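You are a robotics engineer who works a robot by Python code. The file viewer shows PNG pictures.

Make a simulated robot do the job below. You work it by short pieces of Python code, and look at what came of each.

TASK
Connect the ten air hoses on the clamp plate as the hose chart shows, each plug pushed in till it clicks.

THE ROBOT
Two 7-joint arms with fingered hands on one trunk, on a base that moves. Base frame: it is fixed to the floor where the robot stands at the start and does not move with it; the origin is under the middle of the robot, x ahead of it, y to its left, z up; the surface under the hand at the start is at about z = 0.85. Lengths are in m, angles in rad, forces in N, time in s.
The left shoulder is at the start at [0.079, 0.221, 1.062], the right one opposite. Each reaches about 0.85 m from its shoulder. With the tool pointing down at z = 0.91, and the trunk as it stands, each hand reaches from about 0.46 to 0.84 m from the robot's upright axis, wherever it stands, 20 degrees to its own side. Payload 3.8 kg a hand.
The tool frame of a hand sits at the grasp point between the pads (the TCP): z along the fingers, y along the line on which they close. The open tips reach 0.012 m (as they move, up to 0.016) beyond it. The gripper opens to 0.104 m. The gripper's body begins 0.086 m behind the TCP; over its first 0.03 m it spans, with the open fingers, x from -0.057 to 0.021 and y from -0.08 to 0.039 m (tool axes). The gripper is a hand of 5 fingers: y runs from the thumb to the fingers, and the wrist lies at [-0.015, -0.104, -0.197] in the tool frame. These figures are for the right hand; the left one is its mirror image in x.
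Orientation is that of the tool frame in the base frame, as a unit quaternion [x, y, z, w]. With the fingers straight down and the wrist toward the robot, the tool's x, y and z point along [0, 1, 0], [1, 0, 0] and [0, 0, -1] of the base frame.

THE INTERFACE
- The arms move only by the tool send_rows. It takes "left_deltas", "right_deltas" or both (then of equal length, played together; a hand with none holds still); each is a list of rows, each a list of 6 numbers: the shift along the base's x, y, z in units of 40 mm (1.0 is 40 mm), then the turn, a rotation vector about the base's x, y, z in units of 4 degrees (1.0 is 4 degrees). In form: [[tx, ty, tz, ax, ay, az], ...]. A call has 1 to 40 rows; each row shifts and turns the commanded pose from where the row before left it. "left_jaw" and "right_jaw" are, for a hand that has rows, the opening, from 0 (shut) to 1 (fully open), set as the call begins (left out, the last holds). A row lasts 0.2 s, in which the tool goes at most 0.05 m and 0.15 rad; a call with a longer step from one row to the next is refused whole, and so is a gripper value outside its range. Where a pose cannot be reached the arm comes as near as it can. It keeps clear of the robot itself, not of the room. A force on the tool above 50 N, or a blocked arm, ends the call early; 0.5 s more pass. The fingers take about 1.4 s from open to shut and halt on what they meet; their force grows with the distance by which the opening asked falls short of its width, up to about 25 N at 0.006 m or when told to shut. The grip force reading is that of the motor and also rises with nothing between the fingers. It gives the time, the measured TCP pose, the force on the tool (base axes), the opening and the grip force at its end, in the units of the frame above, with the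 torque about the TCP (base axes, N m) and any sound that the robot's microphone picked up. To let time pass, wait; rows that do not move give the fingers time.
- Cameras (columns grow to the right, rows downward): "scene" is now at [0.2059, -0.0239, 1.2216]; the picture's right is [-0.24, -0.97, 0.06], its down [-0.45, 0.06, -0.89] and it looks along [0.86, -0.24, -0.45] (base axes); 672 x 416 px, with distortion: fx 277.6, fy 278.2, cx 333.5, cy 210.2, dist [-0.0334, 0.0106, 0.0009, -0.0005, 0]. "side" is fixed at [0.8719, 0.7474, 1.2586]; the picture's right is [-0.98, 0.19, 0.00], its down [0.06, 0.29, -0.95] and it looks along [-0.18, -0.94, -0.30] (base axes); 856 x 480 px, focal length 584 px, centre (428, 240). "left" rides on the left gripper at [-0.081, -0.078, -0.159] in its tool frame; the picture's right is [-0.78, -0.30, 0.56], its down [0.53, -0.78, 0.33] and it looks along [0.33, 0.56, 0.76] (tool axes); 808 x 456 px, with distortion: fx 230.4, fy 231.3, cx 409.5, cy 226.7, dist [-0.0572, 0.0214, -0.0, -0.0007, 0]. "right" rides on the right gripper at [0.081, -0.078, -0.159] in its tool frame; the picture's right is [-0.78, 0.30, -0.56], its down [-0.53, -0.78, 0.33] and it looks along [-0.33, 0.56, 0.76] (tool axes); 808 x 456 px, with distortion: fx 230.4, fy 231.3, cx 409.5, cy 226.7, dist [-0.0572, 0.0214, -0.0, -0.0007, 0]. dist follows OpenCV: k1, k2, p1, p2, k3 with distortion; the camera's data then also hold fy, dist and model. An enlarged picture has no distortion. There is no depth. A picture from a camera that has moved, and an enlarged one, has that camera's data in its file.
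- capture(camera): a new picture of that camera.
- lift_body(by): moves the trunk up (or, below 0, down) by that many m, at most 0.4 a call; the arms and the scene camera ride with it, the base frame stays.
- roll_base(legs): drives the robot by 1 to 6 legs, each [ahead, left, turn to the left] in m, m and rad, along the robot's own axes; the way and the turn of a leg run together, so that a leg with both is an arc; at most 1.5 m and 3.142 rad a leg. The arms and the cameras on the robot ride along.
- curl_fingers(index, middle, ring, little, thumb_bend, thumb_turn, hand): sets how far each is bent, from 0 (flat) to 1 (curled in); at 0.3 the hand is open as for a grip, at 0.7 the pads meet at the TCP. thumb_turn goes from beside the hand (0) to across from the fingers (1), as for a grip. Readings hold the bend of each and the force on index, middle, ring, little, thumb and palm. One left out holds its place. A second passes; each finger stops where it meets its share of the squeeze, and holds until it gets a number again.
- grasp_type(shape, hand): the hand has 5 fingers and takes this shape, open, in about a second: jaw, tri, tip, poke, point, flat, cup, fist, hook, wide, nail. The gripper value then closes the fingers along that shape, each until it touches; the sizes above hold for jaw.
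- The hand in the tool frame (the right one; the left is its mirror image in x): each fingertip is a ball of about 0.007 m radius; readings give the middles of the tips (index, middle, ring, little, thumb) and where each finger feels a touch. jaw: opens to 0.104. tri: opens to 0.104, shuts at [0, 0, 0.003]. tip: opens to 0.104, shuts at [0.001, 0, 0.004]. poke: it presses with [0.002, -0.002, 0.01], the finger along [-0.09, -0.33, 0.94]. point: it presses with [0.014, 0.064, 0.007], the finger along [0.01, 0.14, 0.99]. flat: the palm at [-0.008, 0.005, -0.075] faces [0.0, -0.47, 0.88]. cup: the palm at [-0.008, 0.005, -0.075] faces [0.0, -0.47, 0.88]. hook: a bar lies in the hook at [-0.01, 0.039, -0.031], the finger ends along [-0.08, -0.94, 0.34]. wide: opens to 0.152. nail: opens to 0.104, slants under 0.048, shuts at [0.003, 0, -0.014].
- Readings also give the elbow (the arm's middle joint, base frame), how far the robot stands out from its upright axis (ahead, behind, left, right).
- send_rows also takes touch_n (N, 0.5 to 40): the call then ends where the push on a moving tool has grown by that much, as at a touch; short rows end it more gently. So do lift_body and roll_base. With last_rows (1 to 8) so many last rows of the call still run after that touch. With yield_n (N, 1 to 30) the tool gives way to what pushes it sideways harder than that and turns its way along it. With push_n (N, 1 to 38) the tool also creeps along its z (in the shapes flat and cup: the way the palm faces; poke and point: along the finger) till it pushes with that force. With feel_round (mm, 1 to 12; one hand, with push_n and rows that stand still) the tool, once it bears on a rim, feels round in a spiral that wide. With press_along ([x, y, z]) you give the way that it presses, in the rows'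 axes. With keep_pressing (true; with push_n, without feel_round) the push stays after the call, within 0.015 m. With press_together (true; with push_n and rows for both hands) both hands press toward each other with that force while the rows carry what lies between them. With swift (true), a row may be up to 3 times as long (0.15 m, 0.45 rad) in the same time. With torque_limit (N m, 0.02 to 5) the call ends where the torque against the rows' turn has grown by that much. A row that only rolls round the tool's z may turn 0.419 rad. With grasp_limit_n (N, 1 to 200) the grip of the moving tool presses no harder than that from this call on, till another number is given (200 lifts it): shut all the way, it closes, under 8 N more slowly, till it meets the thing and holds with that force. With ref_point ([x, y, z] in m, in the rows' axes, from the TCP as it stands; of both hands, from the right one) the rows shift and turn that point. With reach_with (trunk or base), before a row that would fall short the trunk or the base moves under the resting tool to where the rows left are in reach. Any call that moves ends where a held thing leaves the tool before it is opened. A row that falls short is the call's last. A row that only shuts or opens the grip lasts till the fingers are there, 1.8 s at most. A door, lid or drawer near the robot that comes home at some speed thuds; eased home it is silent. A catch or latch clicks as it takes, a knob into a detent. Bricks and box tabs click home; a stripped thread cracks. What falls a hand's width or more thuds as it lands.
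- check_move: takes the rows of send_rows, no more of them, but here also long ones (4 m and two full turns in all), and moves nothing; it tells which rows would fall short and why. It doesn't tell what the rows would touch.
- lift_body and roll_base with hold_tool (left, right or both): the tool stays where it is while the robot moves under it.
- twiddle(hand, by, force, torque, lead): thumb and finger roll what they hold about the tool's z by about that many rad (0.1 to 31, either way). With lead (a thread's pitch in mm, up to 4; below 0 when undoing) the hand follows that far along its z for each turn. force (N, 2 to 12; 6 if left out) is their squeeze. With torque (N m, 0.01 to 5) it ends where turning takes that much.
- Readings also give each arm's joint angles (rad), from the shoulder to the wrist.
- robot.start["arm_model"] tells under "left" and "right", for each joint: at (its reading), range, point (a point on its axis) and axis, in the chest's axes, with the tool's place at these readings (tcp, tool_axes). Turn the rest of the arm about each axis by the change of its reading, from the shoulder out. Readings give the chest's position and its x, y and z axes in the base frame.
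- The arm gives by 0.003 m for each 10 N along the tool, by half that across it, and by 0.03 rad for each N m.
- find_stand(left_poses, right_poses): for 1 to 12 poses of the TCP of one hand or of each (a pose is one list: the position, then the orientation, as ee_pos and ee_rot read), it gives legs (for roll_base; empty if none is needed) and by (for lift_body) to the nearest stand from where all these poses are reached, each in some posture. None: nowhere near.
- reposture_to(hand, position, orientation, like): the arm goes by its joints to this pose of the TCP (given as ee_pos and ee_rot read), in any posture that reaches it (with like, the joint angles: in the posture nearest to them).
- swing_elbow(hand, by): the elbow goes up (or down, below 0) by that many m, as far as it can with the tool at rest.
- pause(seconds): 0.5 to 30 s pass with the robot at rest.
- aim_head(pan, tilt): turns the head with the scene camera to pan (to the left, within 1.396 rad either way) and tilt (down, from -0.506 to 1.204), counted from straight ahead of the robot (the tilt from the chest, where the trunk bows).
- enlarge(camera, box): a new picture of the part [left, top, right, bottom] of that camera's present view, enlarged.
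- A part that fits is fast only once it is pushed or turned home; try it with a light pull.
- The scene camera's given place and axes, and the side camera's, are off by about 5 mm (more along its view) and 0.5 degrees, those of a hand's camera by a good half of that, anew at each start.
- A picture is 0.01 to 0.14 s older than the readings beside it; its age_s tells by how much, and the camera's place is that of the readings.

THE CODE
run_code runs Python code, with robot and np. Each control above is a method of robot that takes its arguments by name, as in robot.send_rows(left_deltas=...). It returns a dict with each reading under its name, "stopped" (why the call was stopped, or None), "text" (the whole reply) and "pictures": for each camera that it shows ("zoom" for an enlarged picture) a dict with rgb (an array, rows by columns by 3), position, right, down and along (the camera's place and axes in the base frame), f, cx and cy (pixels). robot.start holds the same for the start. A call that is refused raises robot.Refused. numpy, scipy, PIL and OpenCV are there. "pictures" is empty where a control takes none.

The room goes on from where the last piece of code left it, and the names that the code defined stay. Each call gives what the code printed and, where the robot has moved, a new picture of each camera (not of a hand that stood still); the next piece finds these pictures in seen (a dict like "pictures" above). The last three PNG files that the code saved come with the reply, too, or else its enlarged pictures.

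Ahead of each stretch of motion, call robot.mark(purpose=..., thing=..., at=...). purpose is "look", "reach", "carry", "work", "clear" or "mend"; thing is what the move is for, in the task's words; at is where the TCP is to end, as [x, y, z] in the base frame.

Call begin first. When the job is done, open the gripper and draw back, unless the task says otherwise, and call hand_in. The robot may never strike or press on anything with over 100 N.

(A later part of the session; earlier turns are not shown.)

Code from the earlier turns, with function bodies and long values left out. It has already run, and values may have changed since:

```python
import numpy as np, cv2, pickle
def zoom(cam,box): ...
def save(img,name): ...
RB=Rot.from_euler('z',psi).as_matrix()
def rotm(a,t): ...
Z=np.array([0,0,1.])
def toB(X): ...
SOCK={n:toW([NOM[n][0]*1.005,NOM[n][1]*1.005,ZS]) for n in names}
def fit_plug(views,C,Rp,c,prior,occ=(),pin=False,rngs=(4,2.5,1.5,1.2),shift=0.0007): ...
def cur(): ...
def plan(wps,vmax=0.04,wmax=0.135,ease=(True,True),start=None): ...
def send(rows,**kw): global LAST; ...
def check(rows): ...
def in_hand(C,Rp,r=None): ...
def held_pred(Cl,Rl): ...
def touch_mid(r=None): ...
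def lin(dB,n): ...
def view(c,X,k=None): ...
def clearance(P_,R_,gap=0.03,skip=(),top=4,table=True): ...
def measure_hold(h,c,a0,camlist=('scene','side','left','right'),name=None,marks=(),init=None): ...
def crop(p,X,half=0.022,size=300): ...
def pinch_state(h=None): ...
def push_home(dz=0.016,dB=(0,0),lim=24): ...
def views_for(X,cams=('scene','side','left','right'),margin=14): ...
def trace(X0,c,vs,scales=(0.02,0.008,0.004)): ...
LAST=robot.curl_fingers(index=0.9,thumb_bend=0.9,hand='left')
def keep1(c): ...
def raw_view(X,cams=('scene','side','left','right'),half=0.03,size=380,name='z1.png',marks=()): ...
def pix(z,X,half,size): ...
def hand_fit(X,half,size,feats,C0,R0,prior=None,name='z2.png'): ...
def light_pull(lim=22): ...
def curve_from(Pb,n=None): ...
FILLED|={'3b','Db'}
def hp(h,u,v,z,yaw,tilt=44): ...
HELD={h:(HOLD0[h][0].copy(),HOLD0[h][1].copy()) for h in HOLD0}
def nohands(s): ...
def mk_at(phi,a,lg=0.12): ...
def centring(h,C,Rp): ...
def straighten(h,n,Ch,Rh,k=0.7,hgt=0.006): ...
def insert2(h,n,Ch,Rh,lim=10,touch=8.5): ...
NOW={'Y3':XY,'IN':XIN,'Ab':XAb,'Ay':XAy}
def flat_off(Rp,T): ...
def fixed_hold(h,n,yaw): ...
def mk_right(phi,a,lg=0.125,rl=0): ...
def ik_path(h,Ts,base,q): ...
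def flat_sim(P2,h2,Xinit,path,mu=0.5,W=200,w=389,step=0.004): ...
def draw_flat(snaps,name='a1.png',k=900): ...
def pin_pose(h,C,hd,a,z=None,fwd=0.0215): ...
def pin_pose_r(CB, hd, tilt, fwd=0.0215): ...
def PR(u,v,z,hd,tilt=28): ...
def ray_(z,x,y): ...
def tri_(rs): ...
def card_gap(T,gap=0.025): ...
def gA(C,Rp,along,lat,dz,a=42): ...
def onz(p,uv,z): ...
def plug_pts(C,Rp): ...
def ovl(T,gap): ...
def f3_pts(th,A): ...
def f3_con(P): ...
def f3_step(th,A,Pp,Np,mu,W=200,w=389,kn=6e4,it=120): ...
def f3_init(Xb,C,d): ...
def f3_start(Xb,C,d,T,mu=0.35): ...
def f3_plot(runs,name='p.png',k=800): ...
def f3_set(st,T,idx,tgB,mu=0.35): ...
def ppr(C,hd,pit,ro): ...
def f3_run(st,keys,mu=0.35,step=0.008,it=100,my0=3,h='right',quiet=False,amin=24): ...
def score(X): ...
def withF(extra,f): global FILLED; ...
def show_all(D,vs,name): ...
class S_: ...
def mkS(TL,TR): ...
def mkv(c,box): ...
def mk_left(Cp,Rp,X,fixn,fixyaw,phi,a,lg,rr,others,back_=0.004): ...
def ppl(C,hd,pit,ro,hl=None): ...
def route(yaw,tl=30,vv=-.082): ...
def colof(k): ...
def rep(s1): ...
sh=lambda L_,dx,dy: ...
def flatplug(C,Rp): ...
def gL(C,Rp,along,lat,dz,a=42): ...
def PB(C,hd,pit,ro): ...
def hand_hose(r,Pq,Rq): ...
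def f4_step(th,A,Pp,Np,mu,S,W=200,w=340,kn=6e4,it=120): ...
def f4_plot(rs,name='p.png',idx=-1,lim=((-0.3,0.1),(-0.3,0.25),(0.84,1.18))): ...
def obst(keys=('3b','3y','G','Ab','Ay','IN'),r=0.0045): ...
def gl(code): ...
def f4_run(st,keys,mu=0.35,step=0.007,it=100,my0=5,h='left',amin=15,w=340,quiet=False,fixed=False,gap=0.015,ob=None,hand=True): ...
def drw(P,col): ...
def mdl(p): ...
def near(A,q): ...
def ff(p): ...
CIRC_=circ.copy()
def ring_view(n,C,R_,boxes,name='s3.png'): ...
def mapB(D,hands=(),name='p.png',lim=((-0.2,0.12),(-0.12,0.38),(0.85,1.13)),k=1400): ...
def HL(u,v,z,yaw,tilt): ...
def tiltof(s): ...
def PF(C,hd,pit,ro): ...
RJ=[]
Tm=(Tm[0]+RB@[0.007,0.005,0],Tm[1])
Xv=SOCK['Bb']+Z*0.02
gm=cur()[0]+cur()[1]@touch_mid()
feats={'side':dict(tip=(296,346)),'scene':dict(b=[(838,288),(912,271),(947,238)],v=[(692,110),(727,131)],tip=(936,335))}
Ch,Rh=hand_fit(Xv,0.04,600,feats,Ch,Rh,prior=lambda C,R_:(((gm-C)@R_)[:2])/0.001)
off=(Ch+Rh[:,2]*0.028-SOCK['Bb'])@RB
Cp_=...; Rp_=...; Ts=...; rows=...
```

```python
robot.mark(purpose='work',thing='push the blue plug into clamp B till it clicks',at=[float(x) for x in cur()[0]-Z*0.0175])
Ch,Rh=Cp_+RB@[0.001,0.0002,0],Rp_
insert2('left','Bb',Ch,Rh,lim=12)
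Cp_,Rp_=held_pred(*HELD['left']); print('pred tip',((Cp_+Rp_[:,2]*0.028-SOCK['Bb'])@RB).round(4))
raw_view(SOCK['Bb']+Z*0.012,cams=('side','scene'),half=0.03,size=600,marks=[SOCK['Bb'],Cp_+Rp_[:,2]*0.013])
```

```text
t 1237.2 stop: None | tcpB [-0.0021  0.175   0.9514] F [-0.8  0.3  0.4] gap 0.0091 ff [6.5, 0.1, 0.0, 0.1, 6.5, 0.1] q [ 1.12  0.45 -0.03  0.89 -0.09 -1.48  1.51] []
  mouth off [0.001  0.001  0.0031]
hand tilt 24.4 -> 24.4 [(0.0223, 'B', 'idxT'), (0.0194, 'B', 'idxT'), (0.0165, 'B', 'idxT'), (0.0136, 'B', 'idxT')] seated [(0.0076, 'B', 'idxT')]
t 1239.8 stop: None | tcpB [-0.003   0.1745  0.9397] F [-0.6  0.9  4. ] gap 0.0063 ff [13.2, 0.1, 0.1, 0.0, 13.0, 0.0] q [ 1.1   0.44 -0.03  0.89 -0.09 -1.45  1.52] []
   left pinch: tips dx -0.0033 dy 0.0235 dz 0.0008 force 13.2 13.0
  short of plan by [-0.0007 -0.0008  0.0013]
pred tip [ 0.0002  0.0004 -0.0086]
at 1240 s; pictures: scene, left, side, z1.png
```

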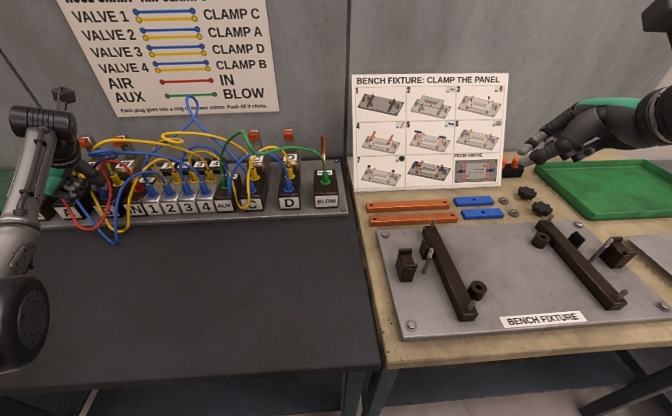

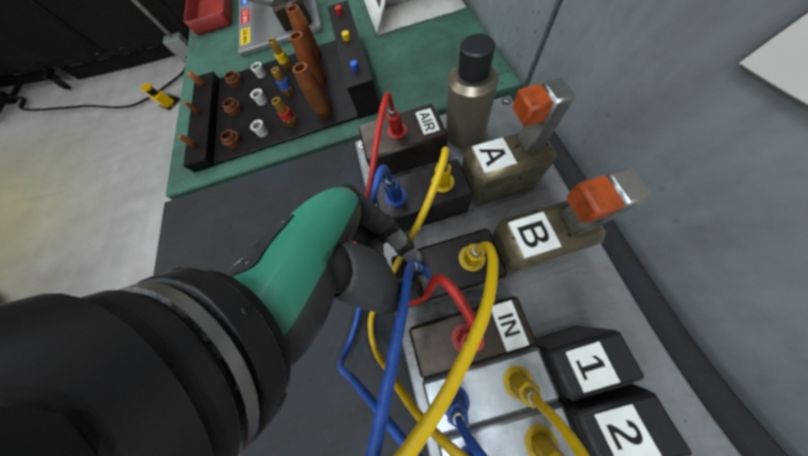

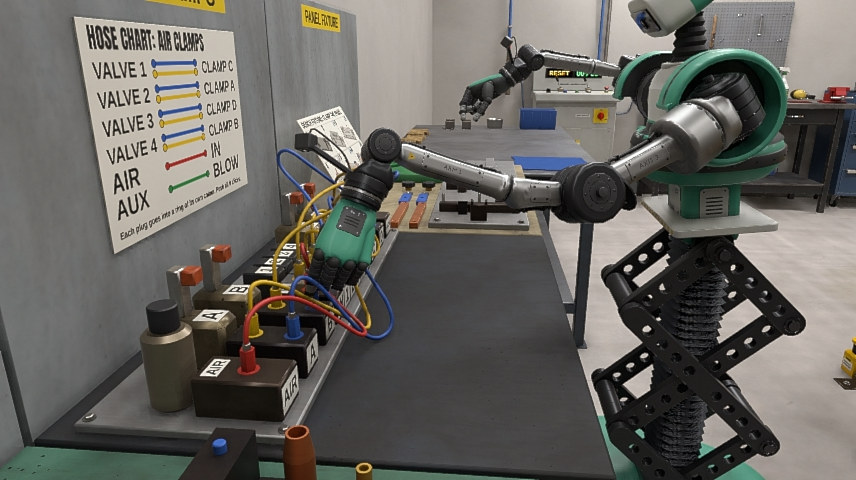

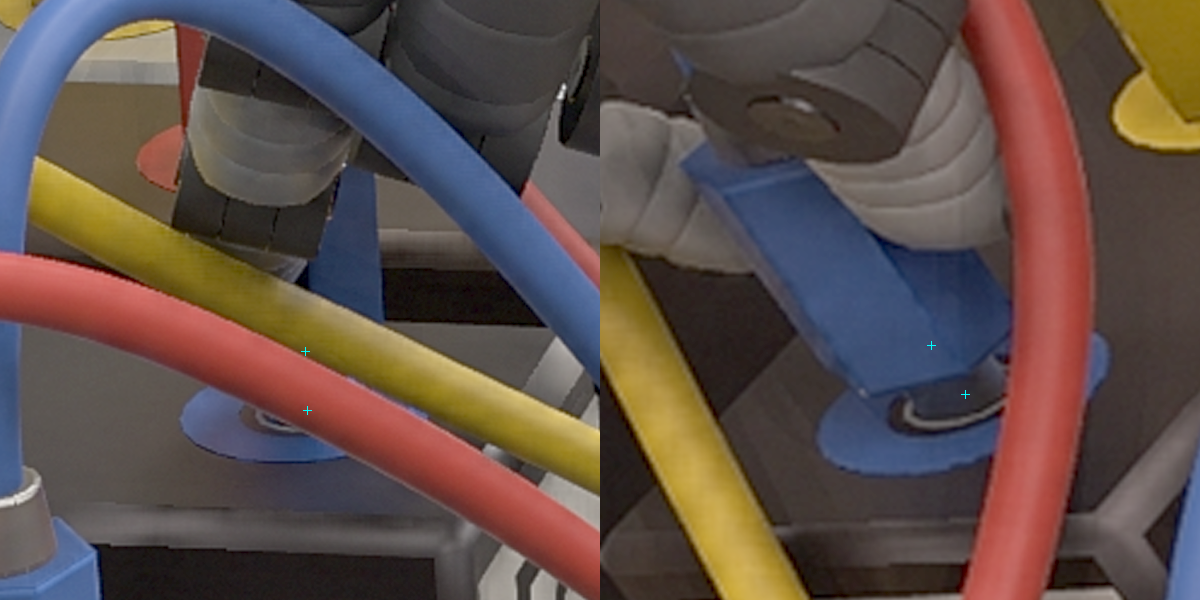

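```python
ok=push_home(dz=0.016,dB=(0,0),lim=21); print(ok, [l for l in LAST['text'].split('\n') if 'heard' in l])
raw_view(SOCK['Bb']+Z*0.012,cams=('side','scene'),half=0.03,size=600,marks=[SOCK['Bb']])
```

```text
t 1241.8 stop: None | tcpB [-0.0031  0.1762  0.9322] F [ 1.6  1.  14.8] gap 0.0052 ff [24.1, 0.0, 0.0, 0.0, 23.0, 0.0] q [ 1.07  0.44 -0.02  0.89 -0.09 -1.43  1.53] ['heard: snap']
   left pinch: tips dx -0.0018 dy 0.0230 dz -0.0006 force 24.1 23.0
True ['heard: snap']
at 1242 s; pictures: scene, left, side, z1.png
```

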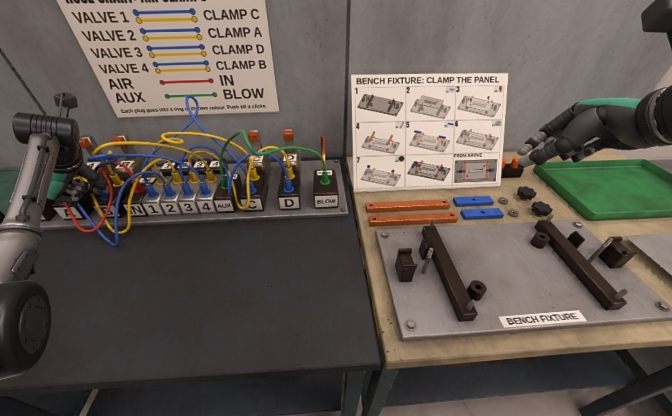

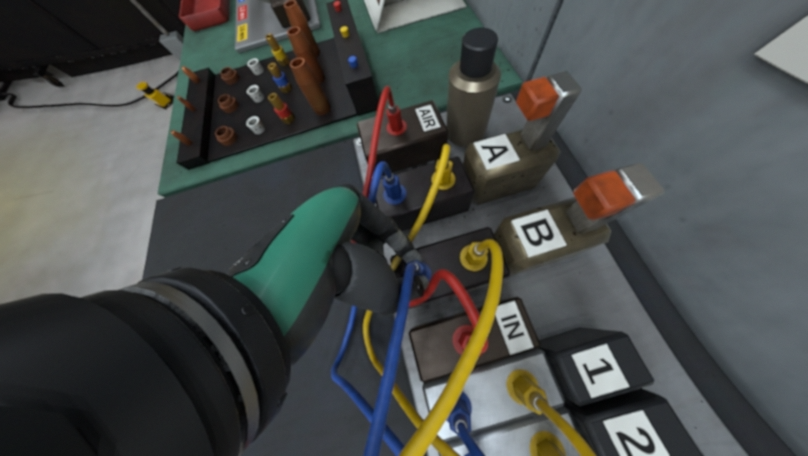

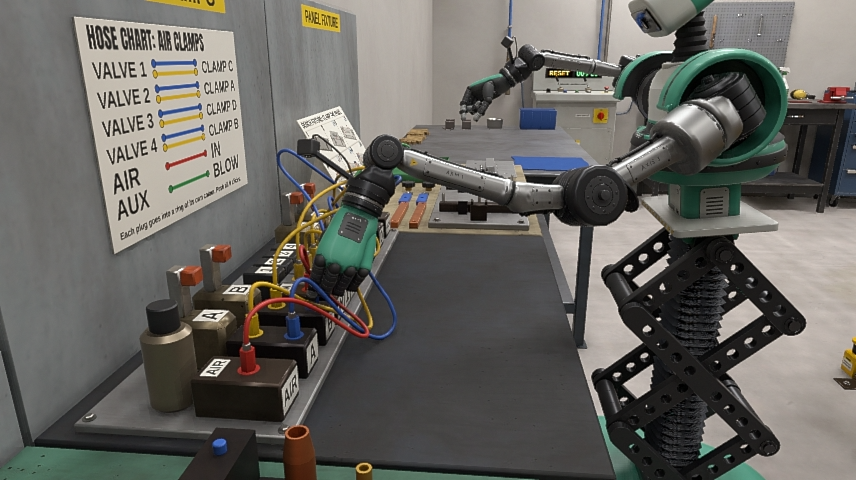

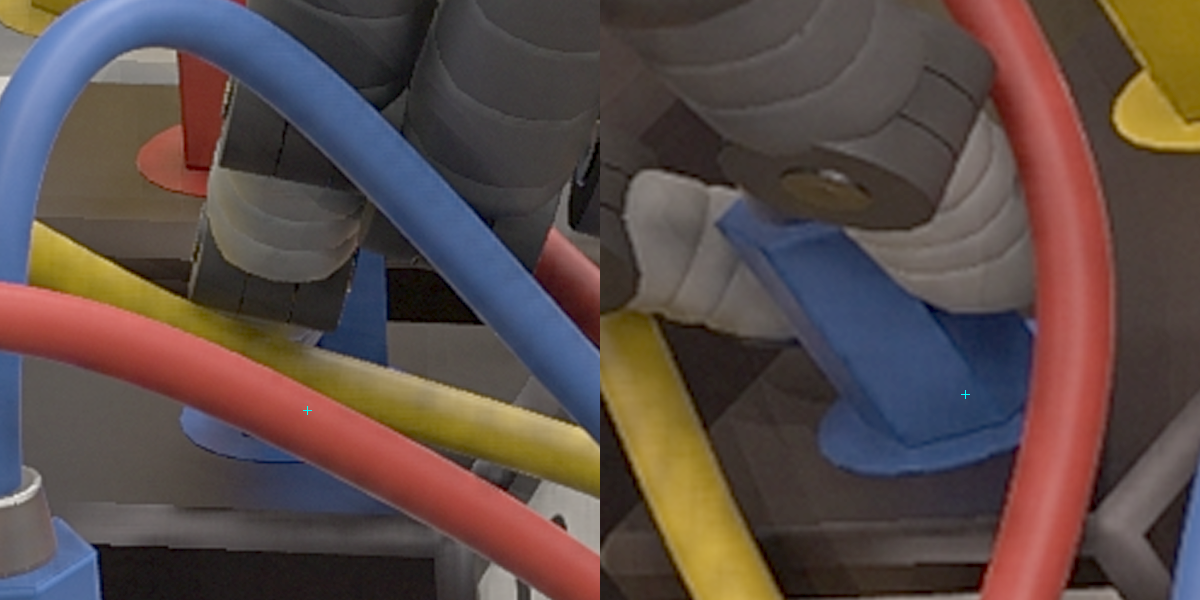

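```python
ok=light_pull(); print(ok); pinch_state()
raw_view(SOCK['Bb']+Z*0.012,cams=('side','scene'),half=0.03,size=500,marks=[SOCK['Bb']])
save(zoom('scene',[0,85,190,260])['rgb'],'s1.png'); save(zoom('side',[230,120,450,360])['rgb'],'s2.png')
```

```text
t 1243.4 stop: None | tcpB [-0.0018  0.176   0.9357] F [-0.1 -1.4 -2.9] gap 0.0026 ff [21.6, 0.0, 0.0, 0.0, 21.8, 0.0] q [ 1.09  0.44 -0.02  0.88 -0.09 -1.45  1.52] []
  pull [-0.1 -1.4 -2.9]
True
   left pinch: tips dx -0.0078 dy 0.0213 dz 0.0018 force 21.6 21.8
at 1243 s; pictures: scene, left, side, z1.png, s1.png, s2.png
```

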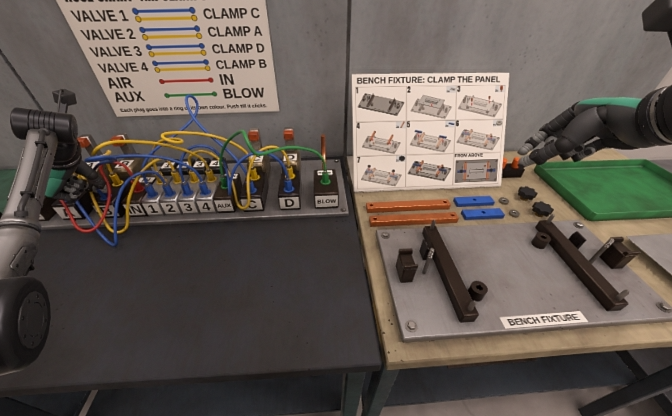

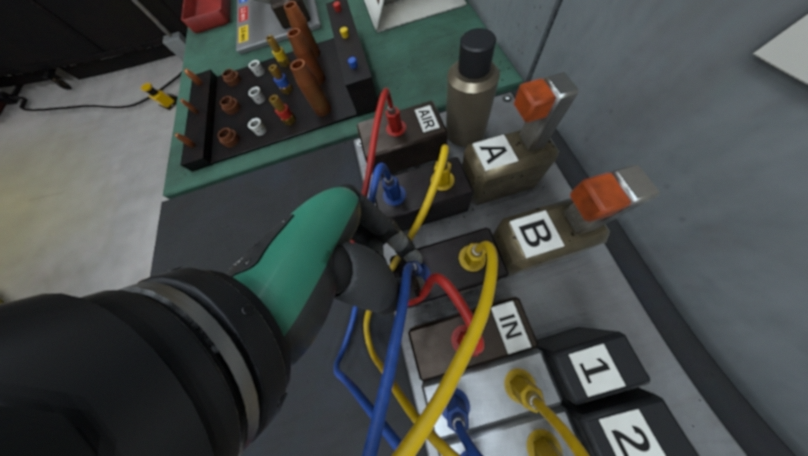

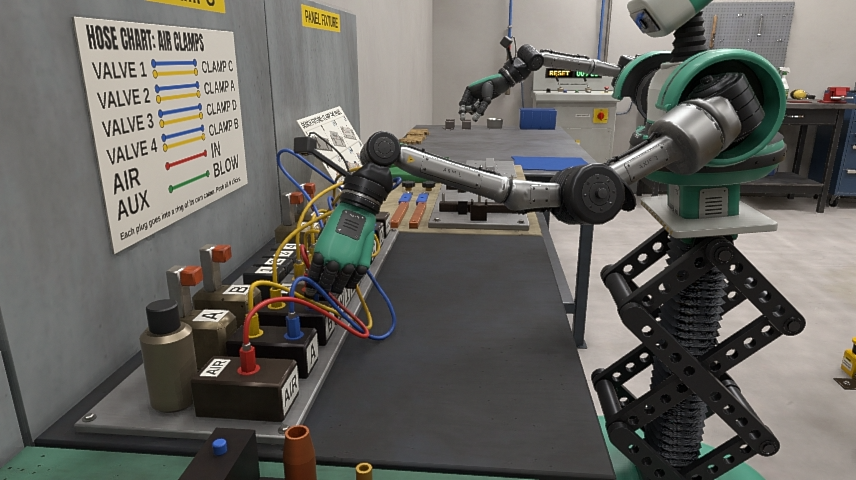

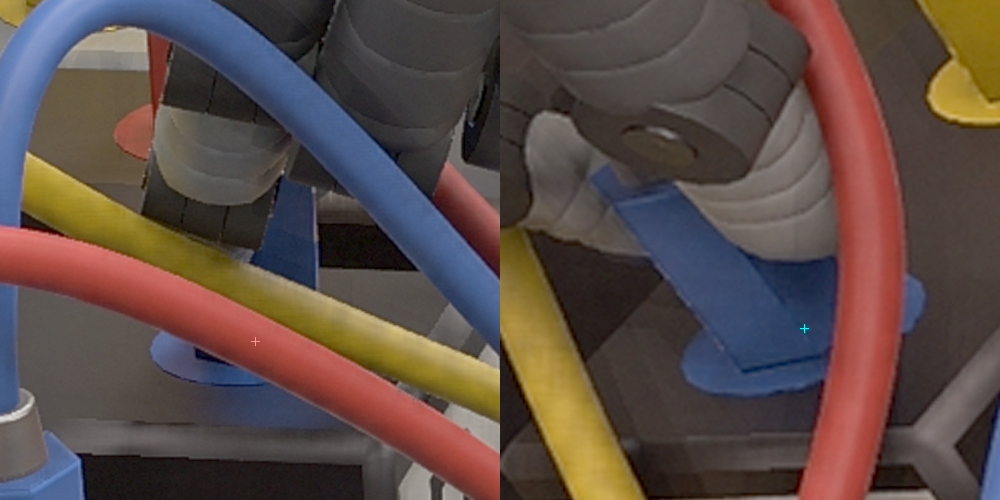

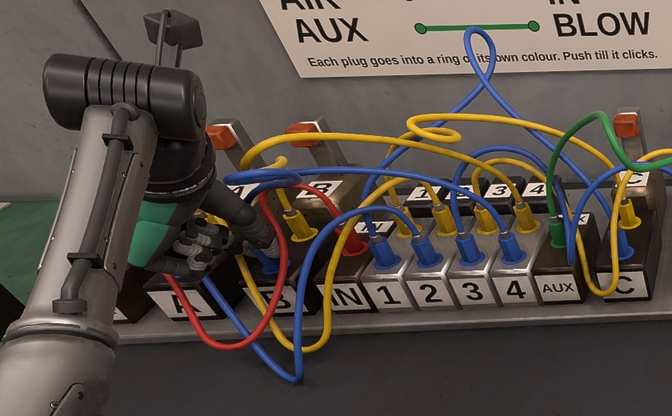

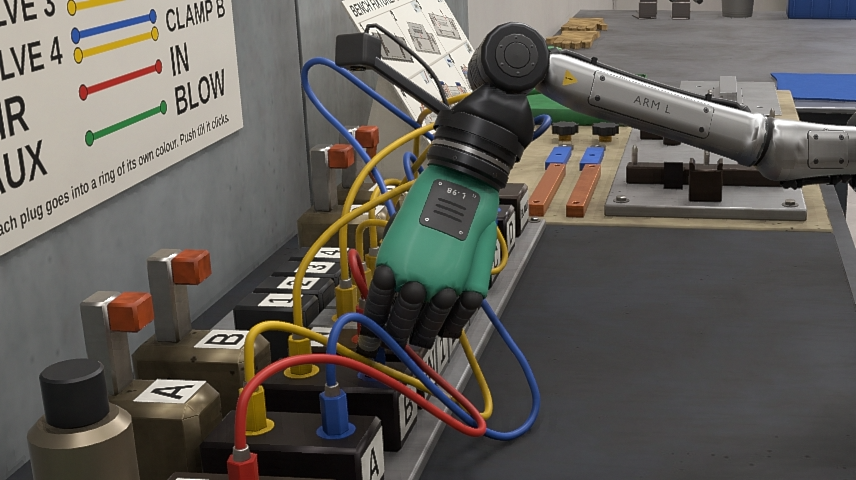

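```python
FILLED.add('Bb')
P_,R_=cur()
w1=(P_+RB@[-0.004,0.002,0.03],R_); w2=(P_+RB@[-0.022,0.012,0.075],R_); w3=(P_+RB@[-0.07,0.025,0.105],R_)
park=hp('left',-0.22,0.24,1.08,-62,18)
robot.mark(purpose='clear',thing='blue plug in clamp B',at=[float(x) for x in park[0]])
r=send(lin([0,0,-0.001],1)+[[0]*6]*2,jaw=0.21); pinch_state()
rows,Pq,Rq=plan([w1,w2,w3],vmax=0.012,wmax=0.06,ease=(True,False))
c=check(rows)
if LAST['left_finger forces'][0]<2 and LAST['left_finger forces'][4]<2 and 'every row' in c['text']:
    r=send(rows,touch_n=6)
```

```text
t 1244.5 stop: None | tcpB [-0.0024  0.1755  0.9361] F [-1.2 -1.2  0.1] gap 0.0273 ff [0.0, 0.1, 0.0, 0.0, 0.5, 0.0] q [ 1.09  0.44 -0.02  0.88 -0.09 -1.45  1.52] []
   left pinch: tips dx 0.0026 dy 0.0397 dz 0.0011 force 0.0 0.5
13 rows: every row is in reach
left fingertips at the last pose, as now bent (base frame): [[0.834, 0.015, 1.031], [0.803, 0.006, 1.077], [0.784, 0.009, 1.081], [0.771, 0.01, 1.082], [0.827, -0.024, 1.042]]
t 1250.6 stop: None | tcpB [-0.0722  0.2014  1.0395] F [0.2 0.7 0.2] gap 0.0221 ff [0.1, 0.1, 0.0, 0.1, 0.0, 0.1] q [ 1.03  0.58  0.06  1.28 -0.   -1.78  1.4 ] []
at 1251 s; pictures: scene, left, side
```

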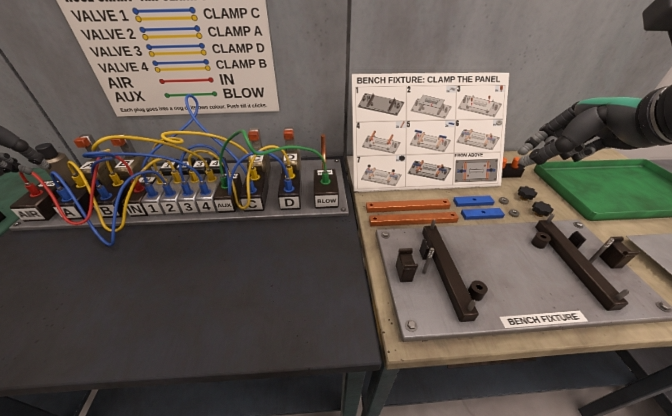

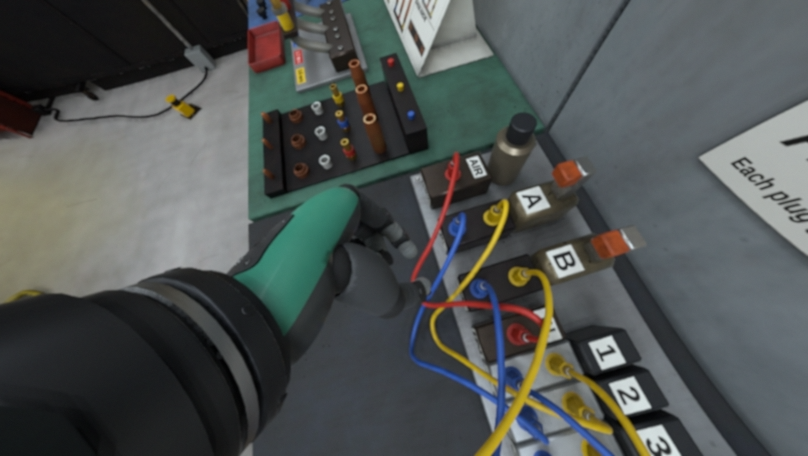

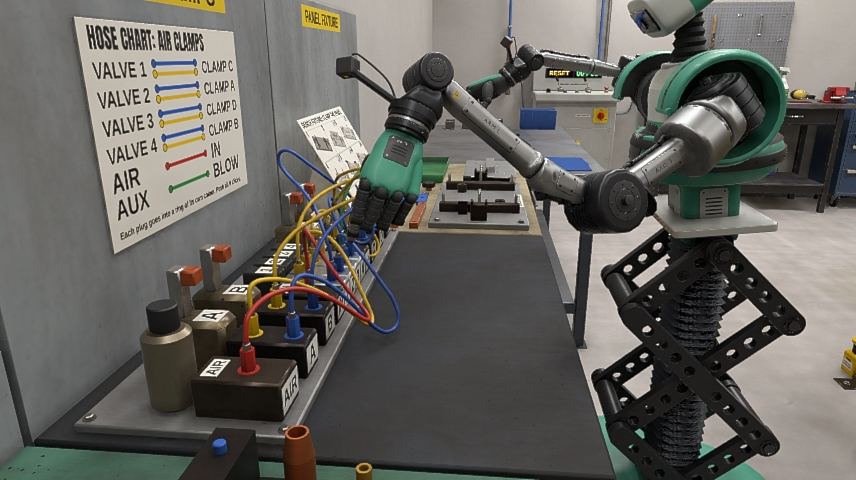

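```python
keep1('left')
allN=['AIR','Ab','Ay','Bb','By','IN','1b','1y','2b','2y','3b','3y','4b','4y','AUX','Cb','Cy','Db','Dy','BLOW']
def seats(ns,cam,size=280,half=0.024,per=5):
    t=[]
    for n in ns:
        X=SOCK[n]+Z*0.011; z=view(cam,X); im=np.ascontiguousarray(crop(z,X,half,size)) if z is not None else np.zeros((size,size,3),np.uint8)
        cv2.putText(im,n,(4,18),0,0.65,(255,255,255),2); t.append(im)
    return np.vstack([np.hstack(t[i:i+per]) for i in range(0,len(t),per)])
save(seats(allN,'scene'),'z1.png'); save(seats(allN,'side'),'z2.png')
save(zoom('scene',[0,0,350,260])['rgb'],'s1.png')
```

```text
at 1251 s; pictures: z1.png, z2.png, s1.png
```

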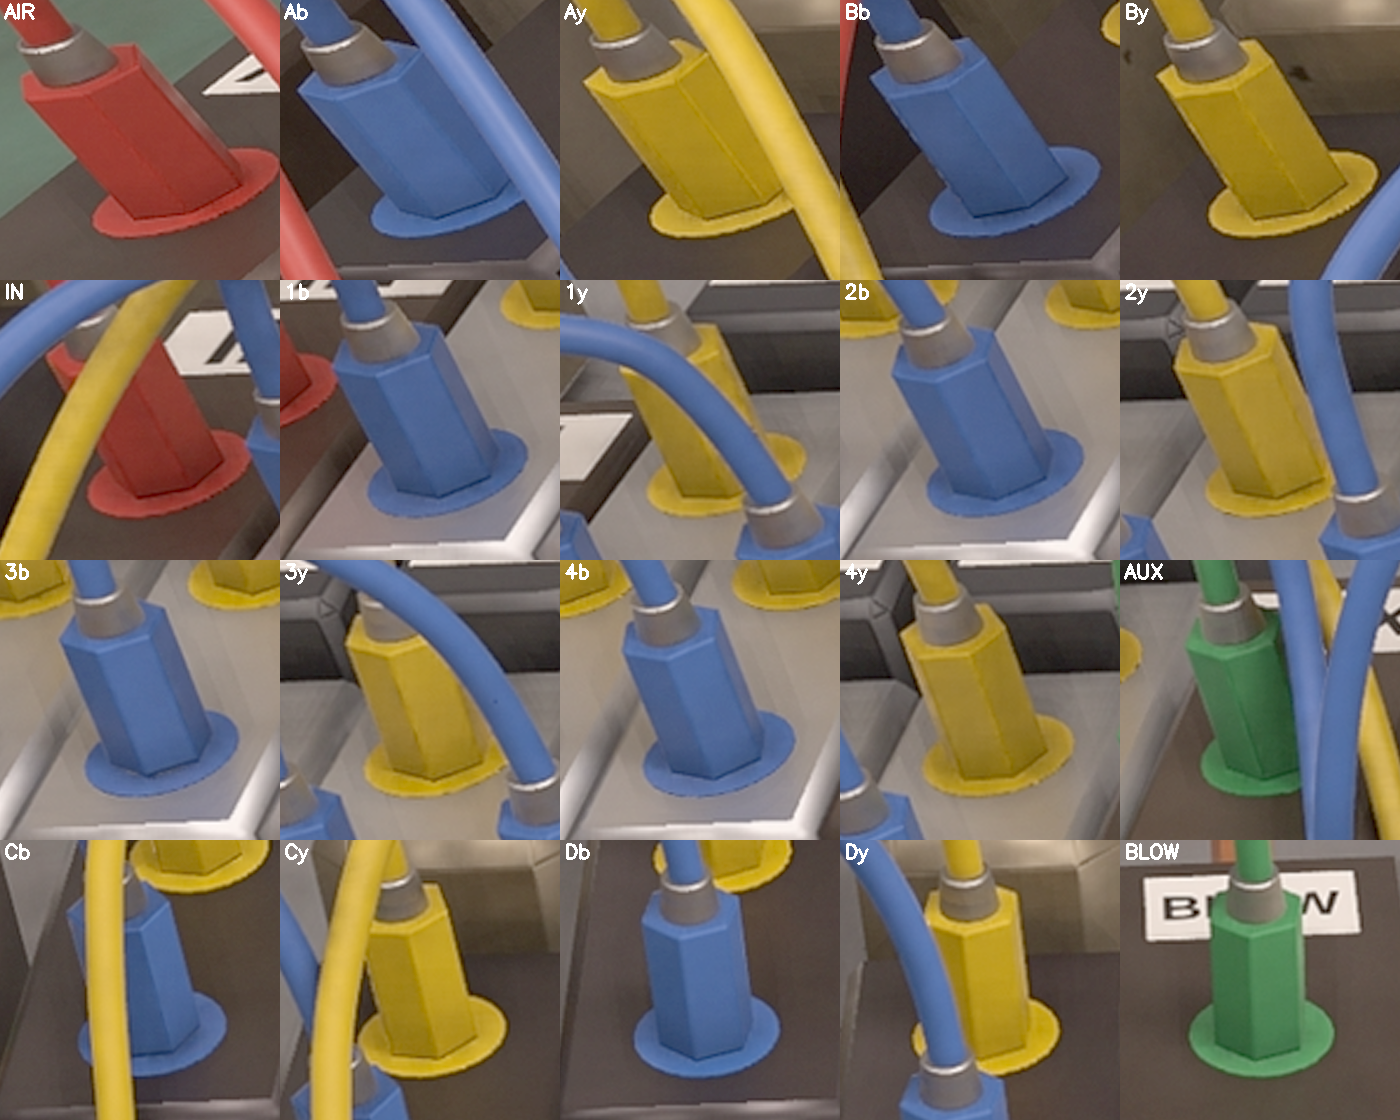

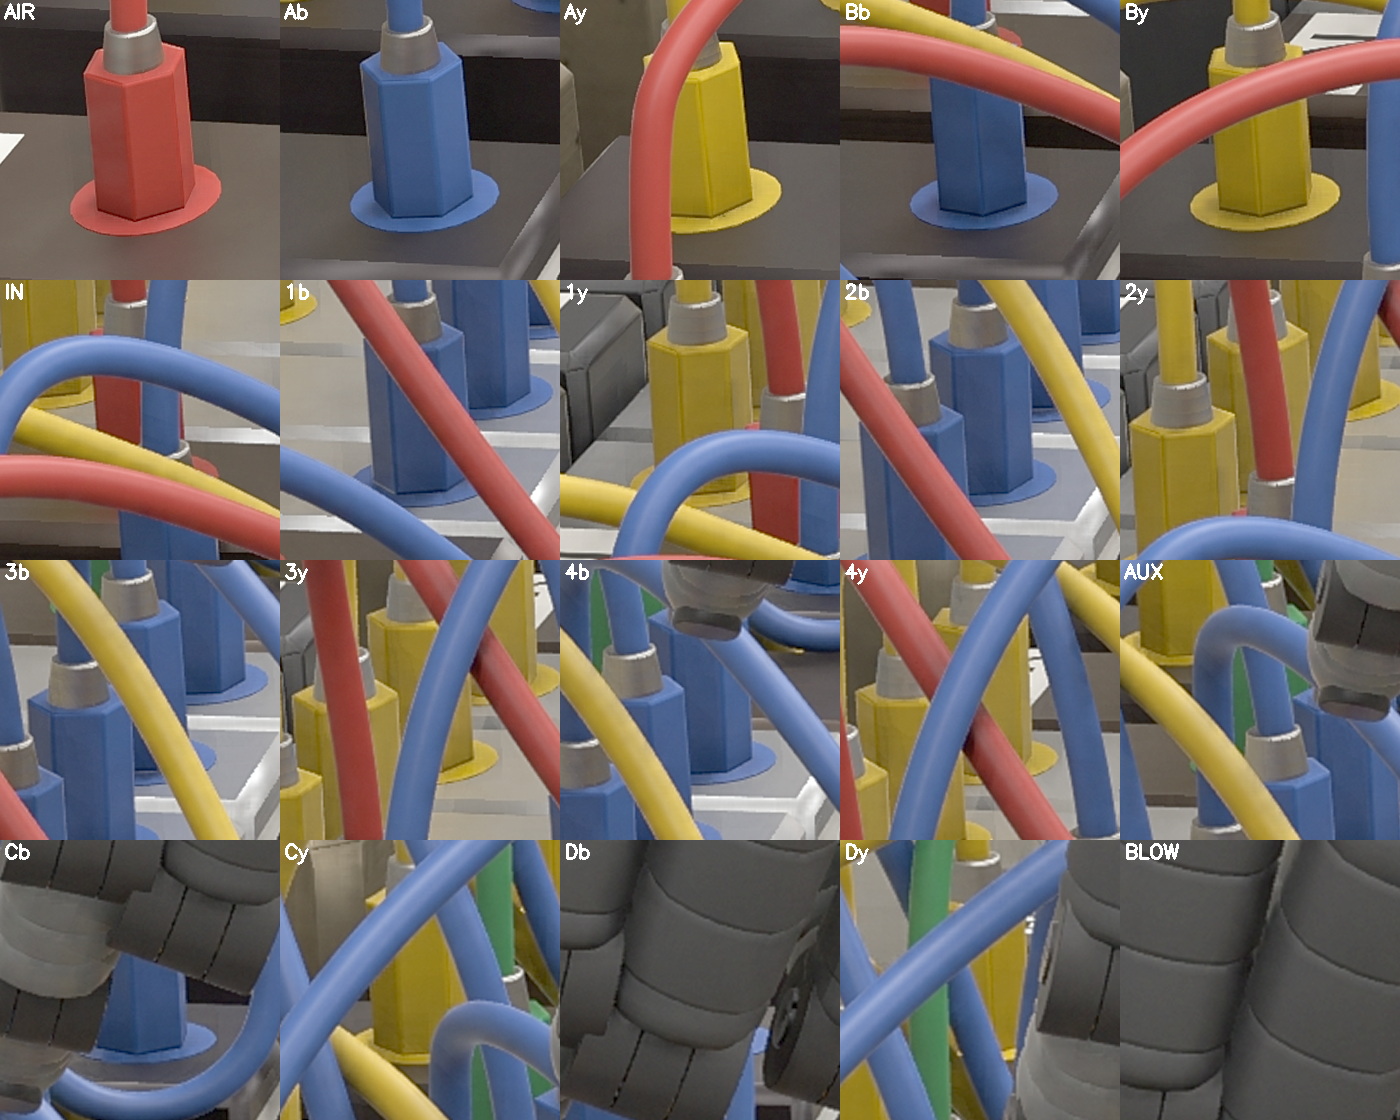

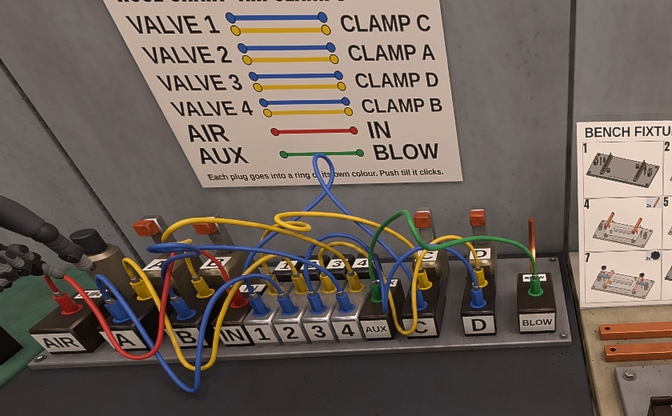

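```python
res={}
for n in allN:
    col='r' if n in('AIR','IN') else 'g' if n in('AUX','BLOW') else n[-1]
    C=SOCK[n]+Z*0.013; vw=[view('scene',C)]; b=None
    pr=lambda C2,R2:np.r_[(C2-C)[:2]/0.00005,(C2-C)[2]/0.01,R2[:2,2]/0.003]
    for ro in (0,20,40):
        try:
            C2,R2,info=fit_plug(vw,C,np.diag([1.,-1,-1])@rotm(Z,np.radians(ro)),col,pr,pin=False,rngs=(2,1.5,1.2))
        except Exception as ex: continue
        sc_=sum(info['n'])*(1.1-info['rms'])
        if b is None or sc_>b[0]: b=(sc_,C2,info)
    if b: res[n]=round((b[1]-C)[2]*1000,1); print(n,res[n],b[2]['n'],b[2]['shift'],b[2]['rms'])
t=[]
for cam in ('scene','side','right'):
    row=[]
    for n in ('2b','3b','4b','Bb'):
        X=SOCK[n]+Z*0.003; z=view(cam,X); row.append(np.ascontiguousarray(crop(z,X,0.015,350)) if z is not None else np.zeros((350,350,3),np.uint8))
    t.append(np.hstack(row))
save(np.vstack(t),'z1.png')
```

```text
AIR -0.5 [62] [ 0.2 -0.2] 0.3
Ab 0.3 [36] [-0.3  0.2] 0.31
Ay -0.1 [33] [-0.2  0.1] 0.29
Bb 0.6 [49] [-0.1  0.1] 0.41
By 1.0 [56] [ 0. -0.] 0.35
IN 0.3 [32] [ 0.4 -0.3] 0.54
1b -0.1 [38] [ 0.4 -0.2] 0.44
1y -0.6 [38] [ 0.5 -0.2] 0.54
2b -0.3 [39] [-0.5  0.2] 0.51
2y 0.3 [44] [-0.2  0.1] 0.56
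3b 1.4 [43] [ 0.4 -0.2] 0.59
3y -3.5 [31] [-0.  0.] 0.62
4b -0.2 [34] [-0.3  0.1] 0.41
4y -0.5 [34] [-0.4  0.1] 0.38
AUX 0.0 [18] [-0.3  0.1] 0.29
Cb 0.5 [21] [-0.6  0.1] 0.48
Cy 0.1 [26] [-0.5  0.1] 0.62
Db -0.2 [30] [-0.1  0. ] 0.29
Dy 1.2 [23] [ 0.3 -0. ] 0.57
BLOW -0.4 [28] [-0.4  0. ] 0.47
at 1251 s; pictures: z1.png
```

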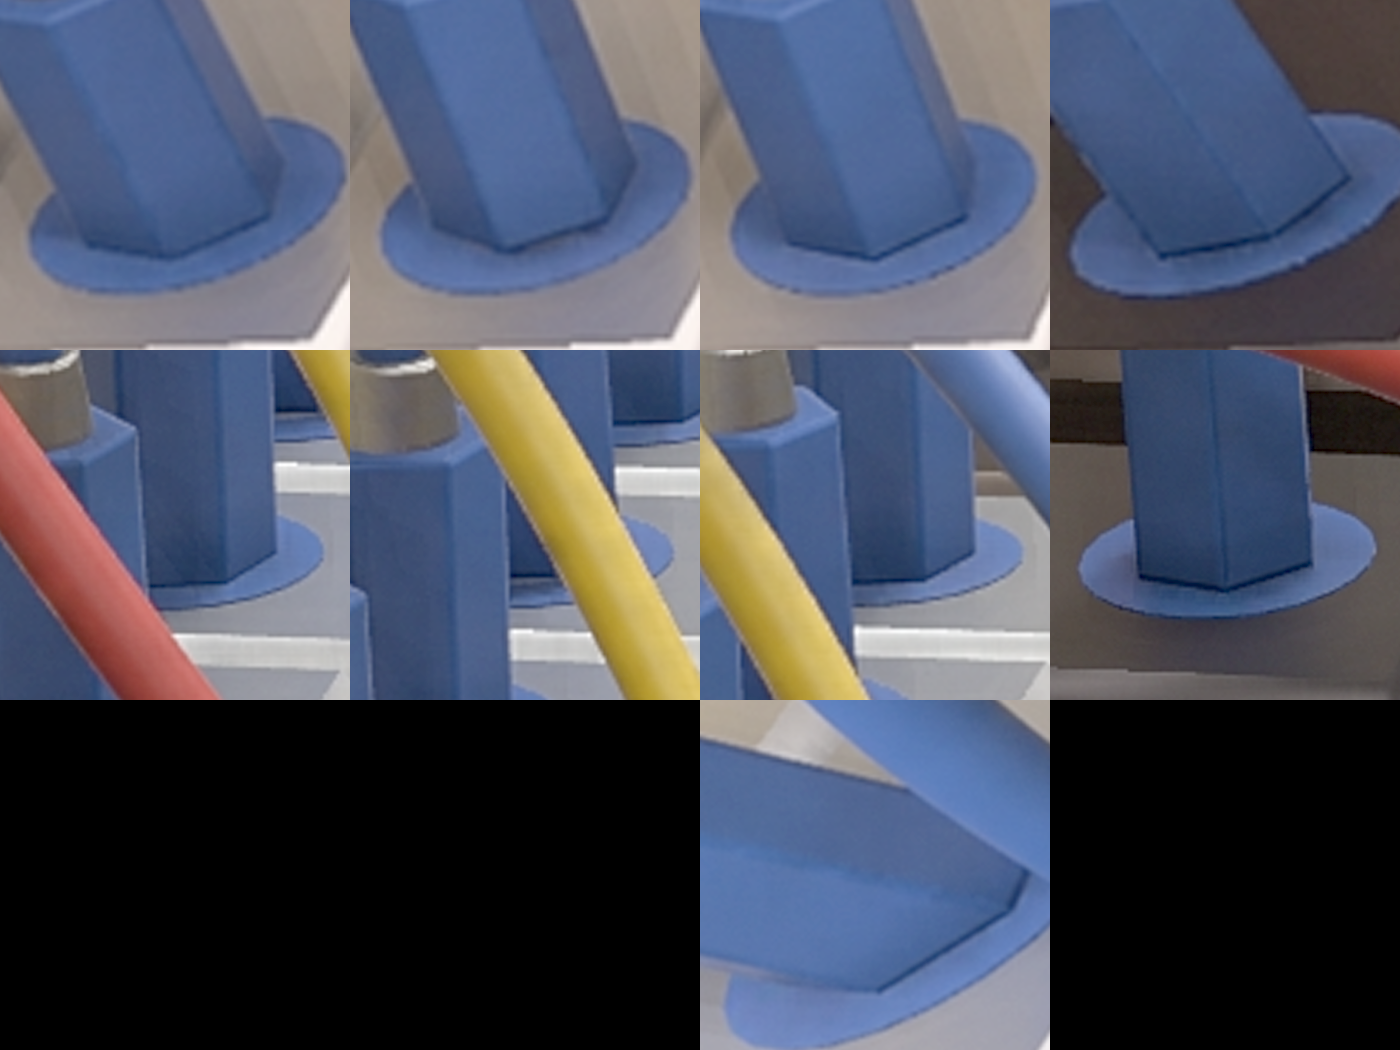

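```python
def feet(ns,cam,size=350,half=0.015,per=4):
    t=[]
    for n in ns:
        X=SOCK[n]+Z*0.002; z=view(cam,X)
        if z is None: t.append(np.zeros((size,size,3),np.uint8)); continue
        im=np.ascontiguousarray(crop(z,X,half,size)); P=pix(z,X,half,size)
        for rr in (0.012,0.00866,0.0075):
            for q_ in P(SOCK[n]+CIRC_*rr): cv2.circle(im,(int(round(q_[0])),int(round(q_[1]))),1,(255,255,255),-1)
        cv2.putText(im,n,(4,20),0,0.7,(255,255,255),2); t.append(im)
    while len(t)%per: t.append(t[0]*0)
    return np.vstack([np.hstack(t[i:i+per]) for i in range(0,len(t),per)])
save(feet(allN[:12],'scene'),'z1.png'); save(feet(allN[12:],'scene'),'z2.png')
```

```text
at 1251 s; pictures: z1.png, z2.png
```

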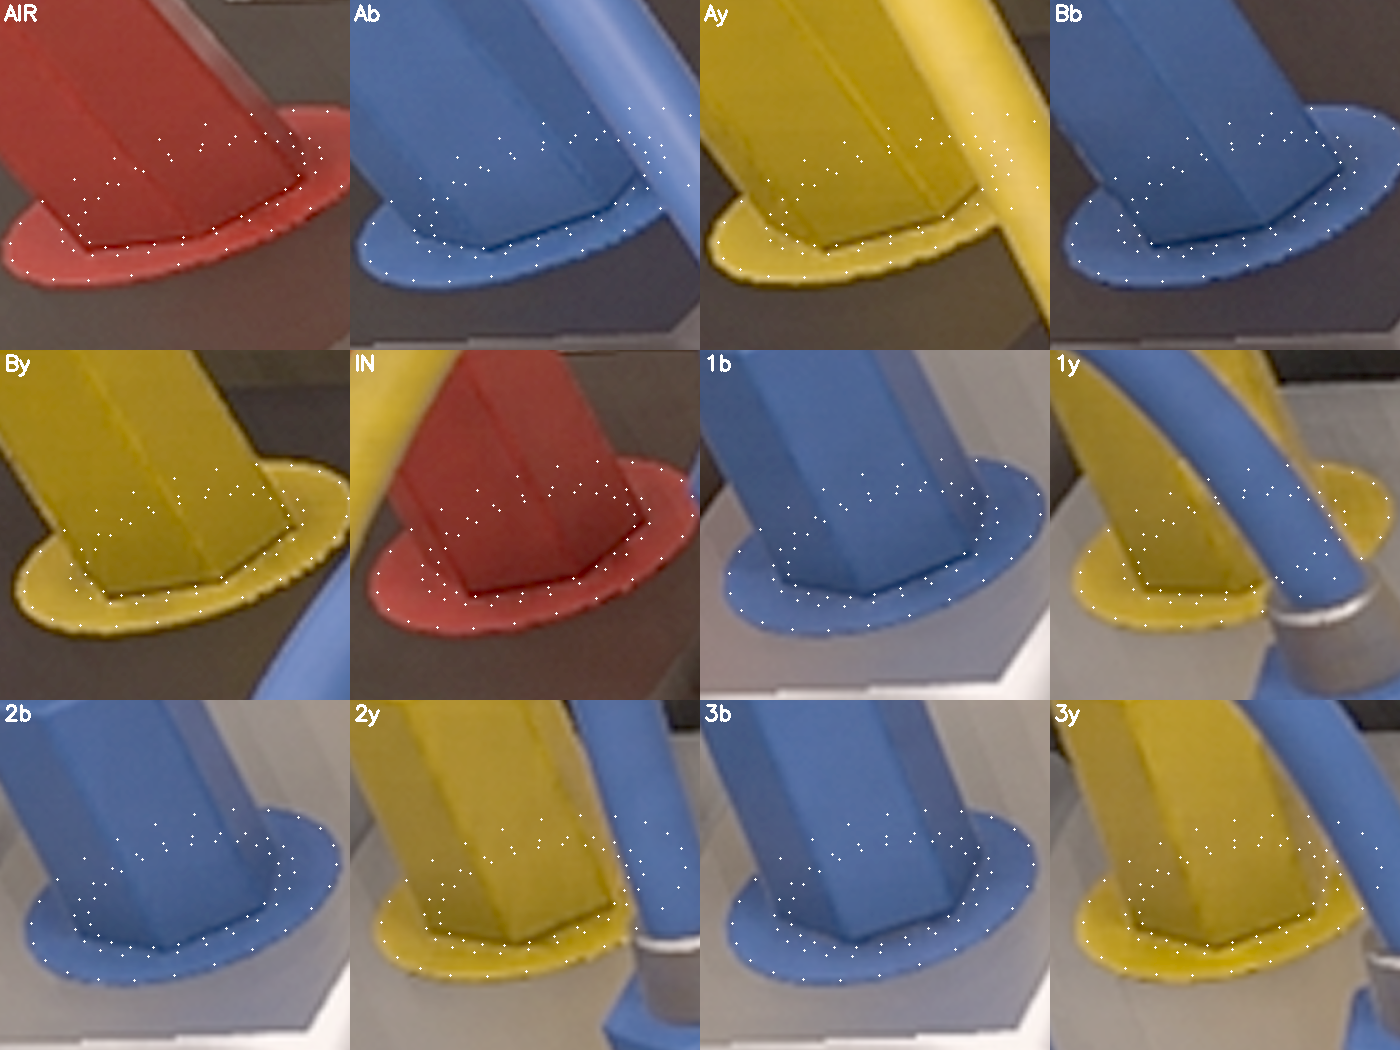

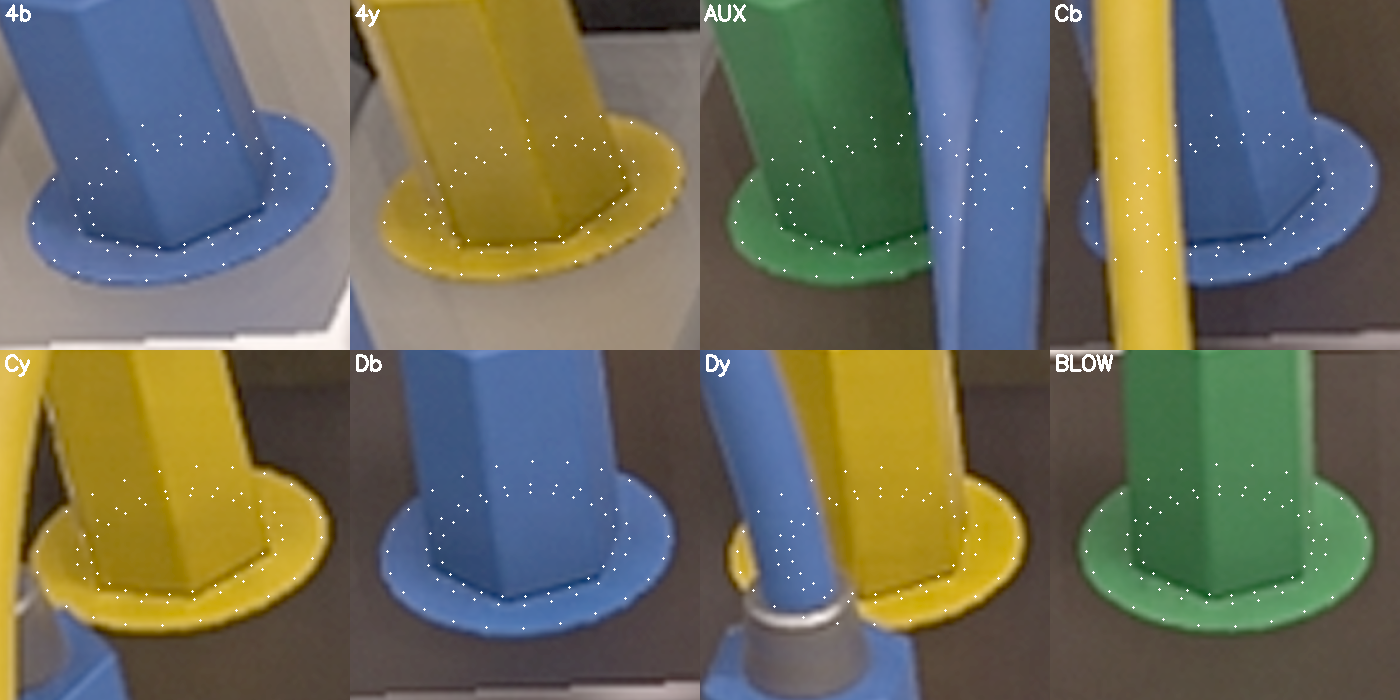

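```python
keep1('right')
save(np.vstack([feet(['Cb','Db','Cy','Dy'],'right'),feet(['Cb','3b','2b','4b'],'side'),feet(['Cb','Db','3b','4b'],'scene')]),'z1.png')
Xn=RJ[0].rods['new']['X'][::-1].copy()
Xn+=np.outer(np.linspace(1,0,45),(SOCK['4b']+Z*0.026)-Xn[0])+np.outer(np.linspace(0,1,45),(SOCK['Bb']+Z*0.026)-Xn[-1])
Xg=curve_from([(0,-.063,.937),(-.005,-.05,.98),(-.025,-.01,1.005),(-.06,.04,1.015),(-.10,.085,1.025),(-.135,.095,1.03),(-.14,.06,1.025),(-.10,.06,1.018),(-.06,.1,1.012),(-.025,.14,1.0),(-.004,.165,.972),(0,.172,.937)],45)
vs=views_for(np.vstack([Xg,NOW['Y3'],NOW['1y']]),cams=('scene','side','left'))
X4b=trace(Xg,'b',vs,scales=(0.015,0.008,0.004))
Yn=trace(NOW['Y3'],'y',vs,scales=(0.015,0.008,0.004))
show_all({'4b':X4b,'Y3':Yn},vs,'p.png'); print(toB(X4b)[::3].round(3).tolist())
```

```text
length 0.535
[[-0.0, -0.063, 0.937], [0.005, -0.052, 0.974], [0.001, -0.021, 0.994], [-0.014, 0.015, 0.992], [-0.036, 0.048, 0.989], [-0.054, 0.082, 0.991], [-0.067, 0.117, 1.004], [-0.089, 0.146, 1.006], [-0.095, 0.125, 0.99], [-0.068, 0.102, 0.99], [-0.045, 0.091, 1.015], [-0.03, 0.108, 1.033], [-0.016, 0.137, 1.02], [-0.006, 0.157, 0.991], [0.0, 0.172, 0.961]]
at 1251 s; pictures: z1.png, p.png
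```

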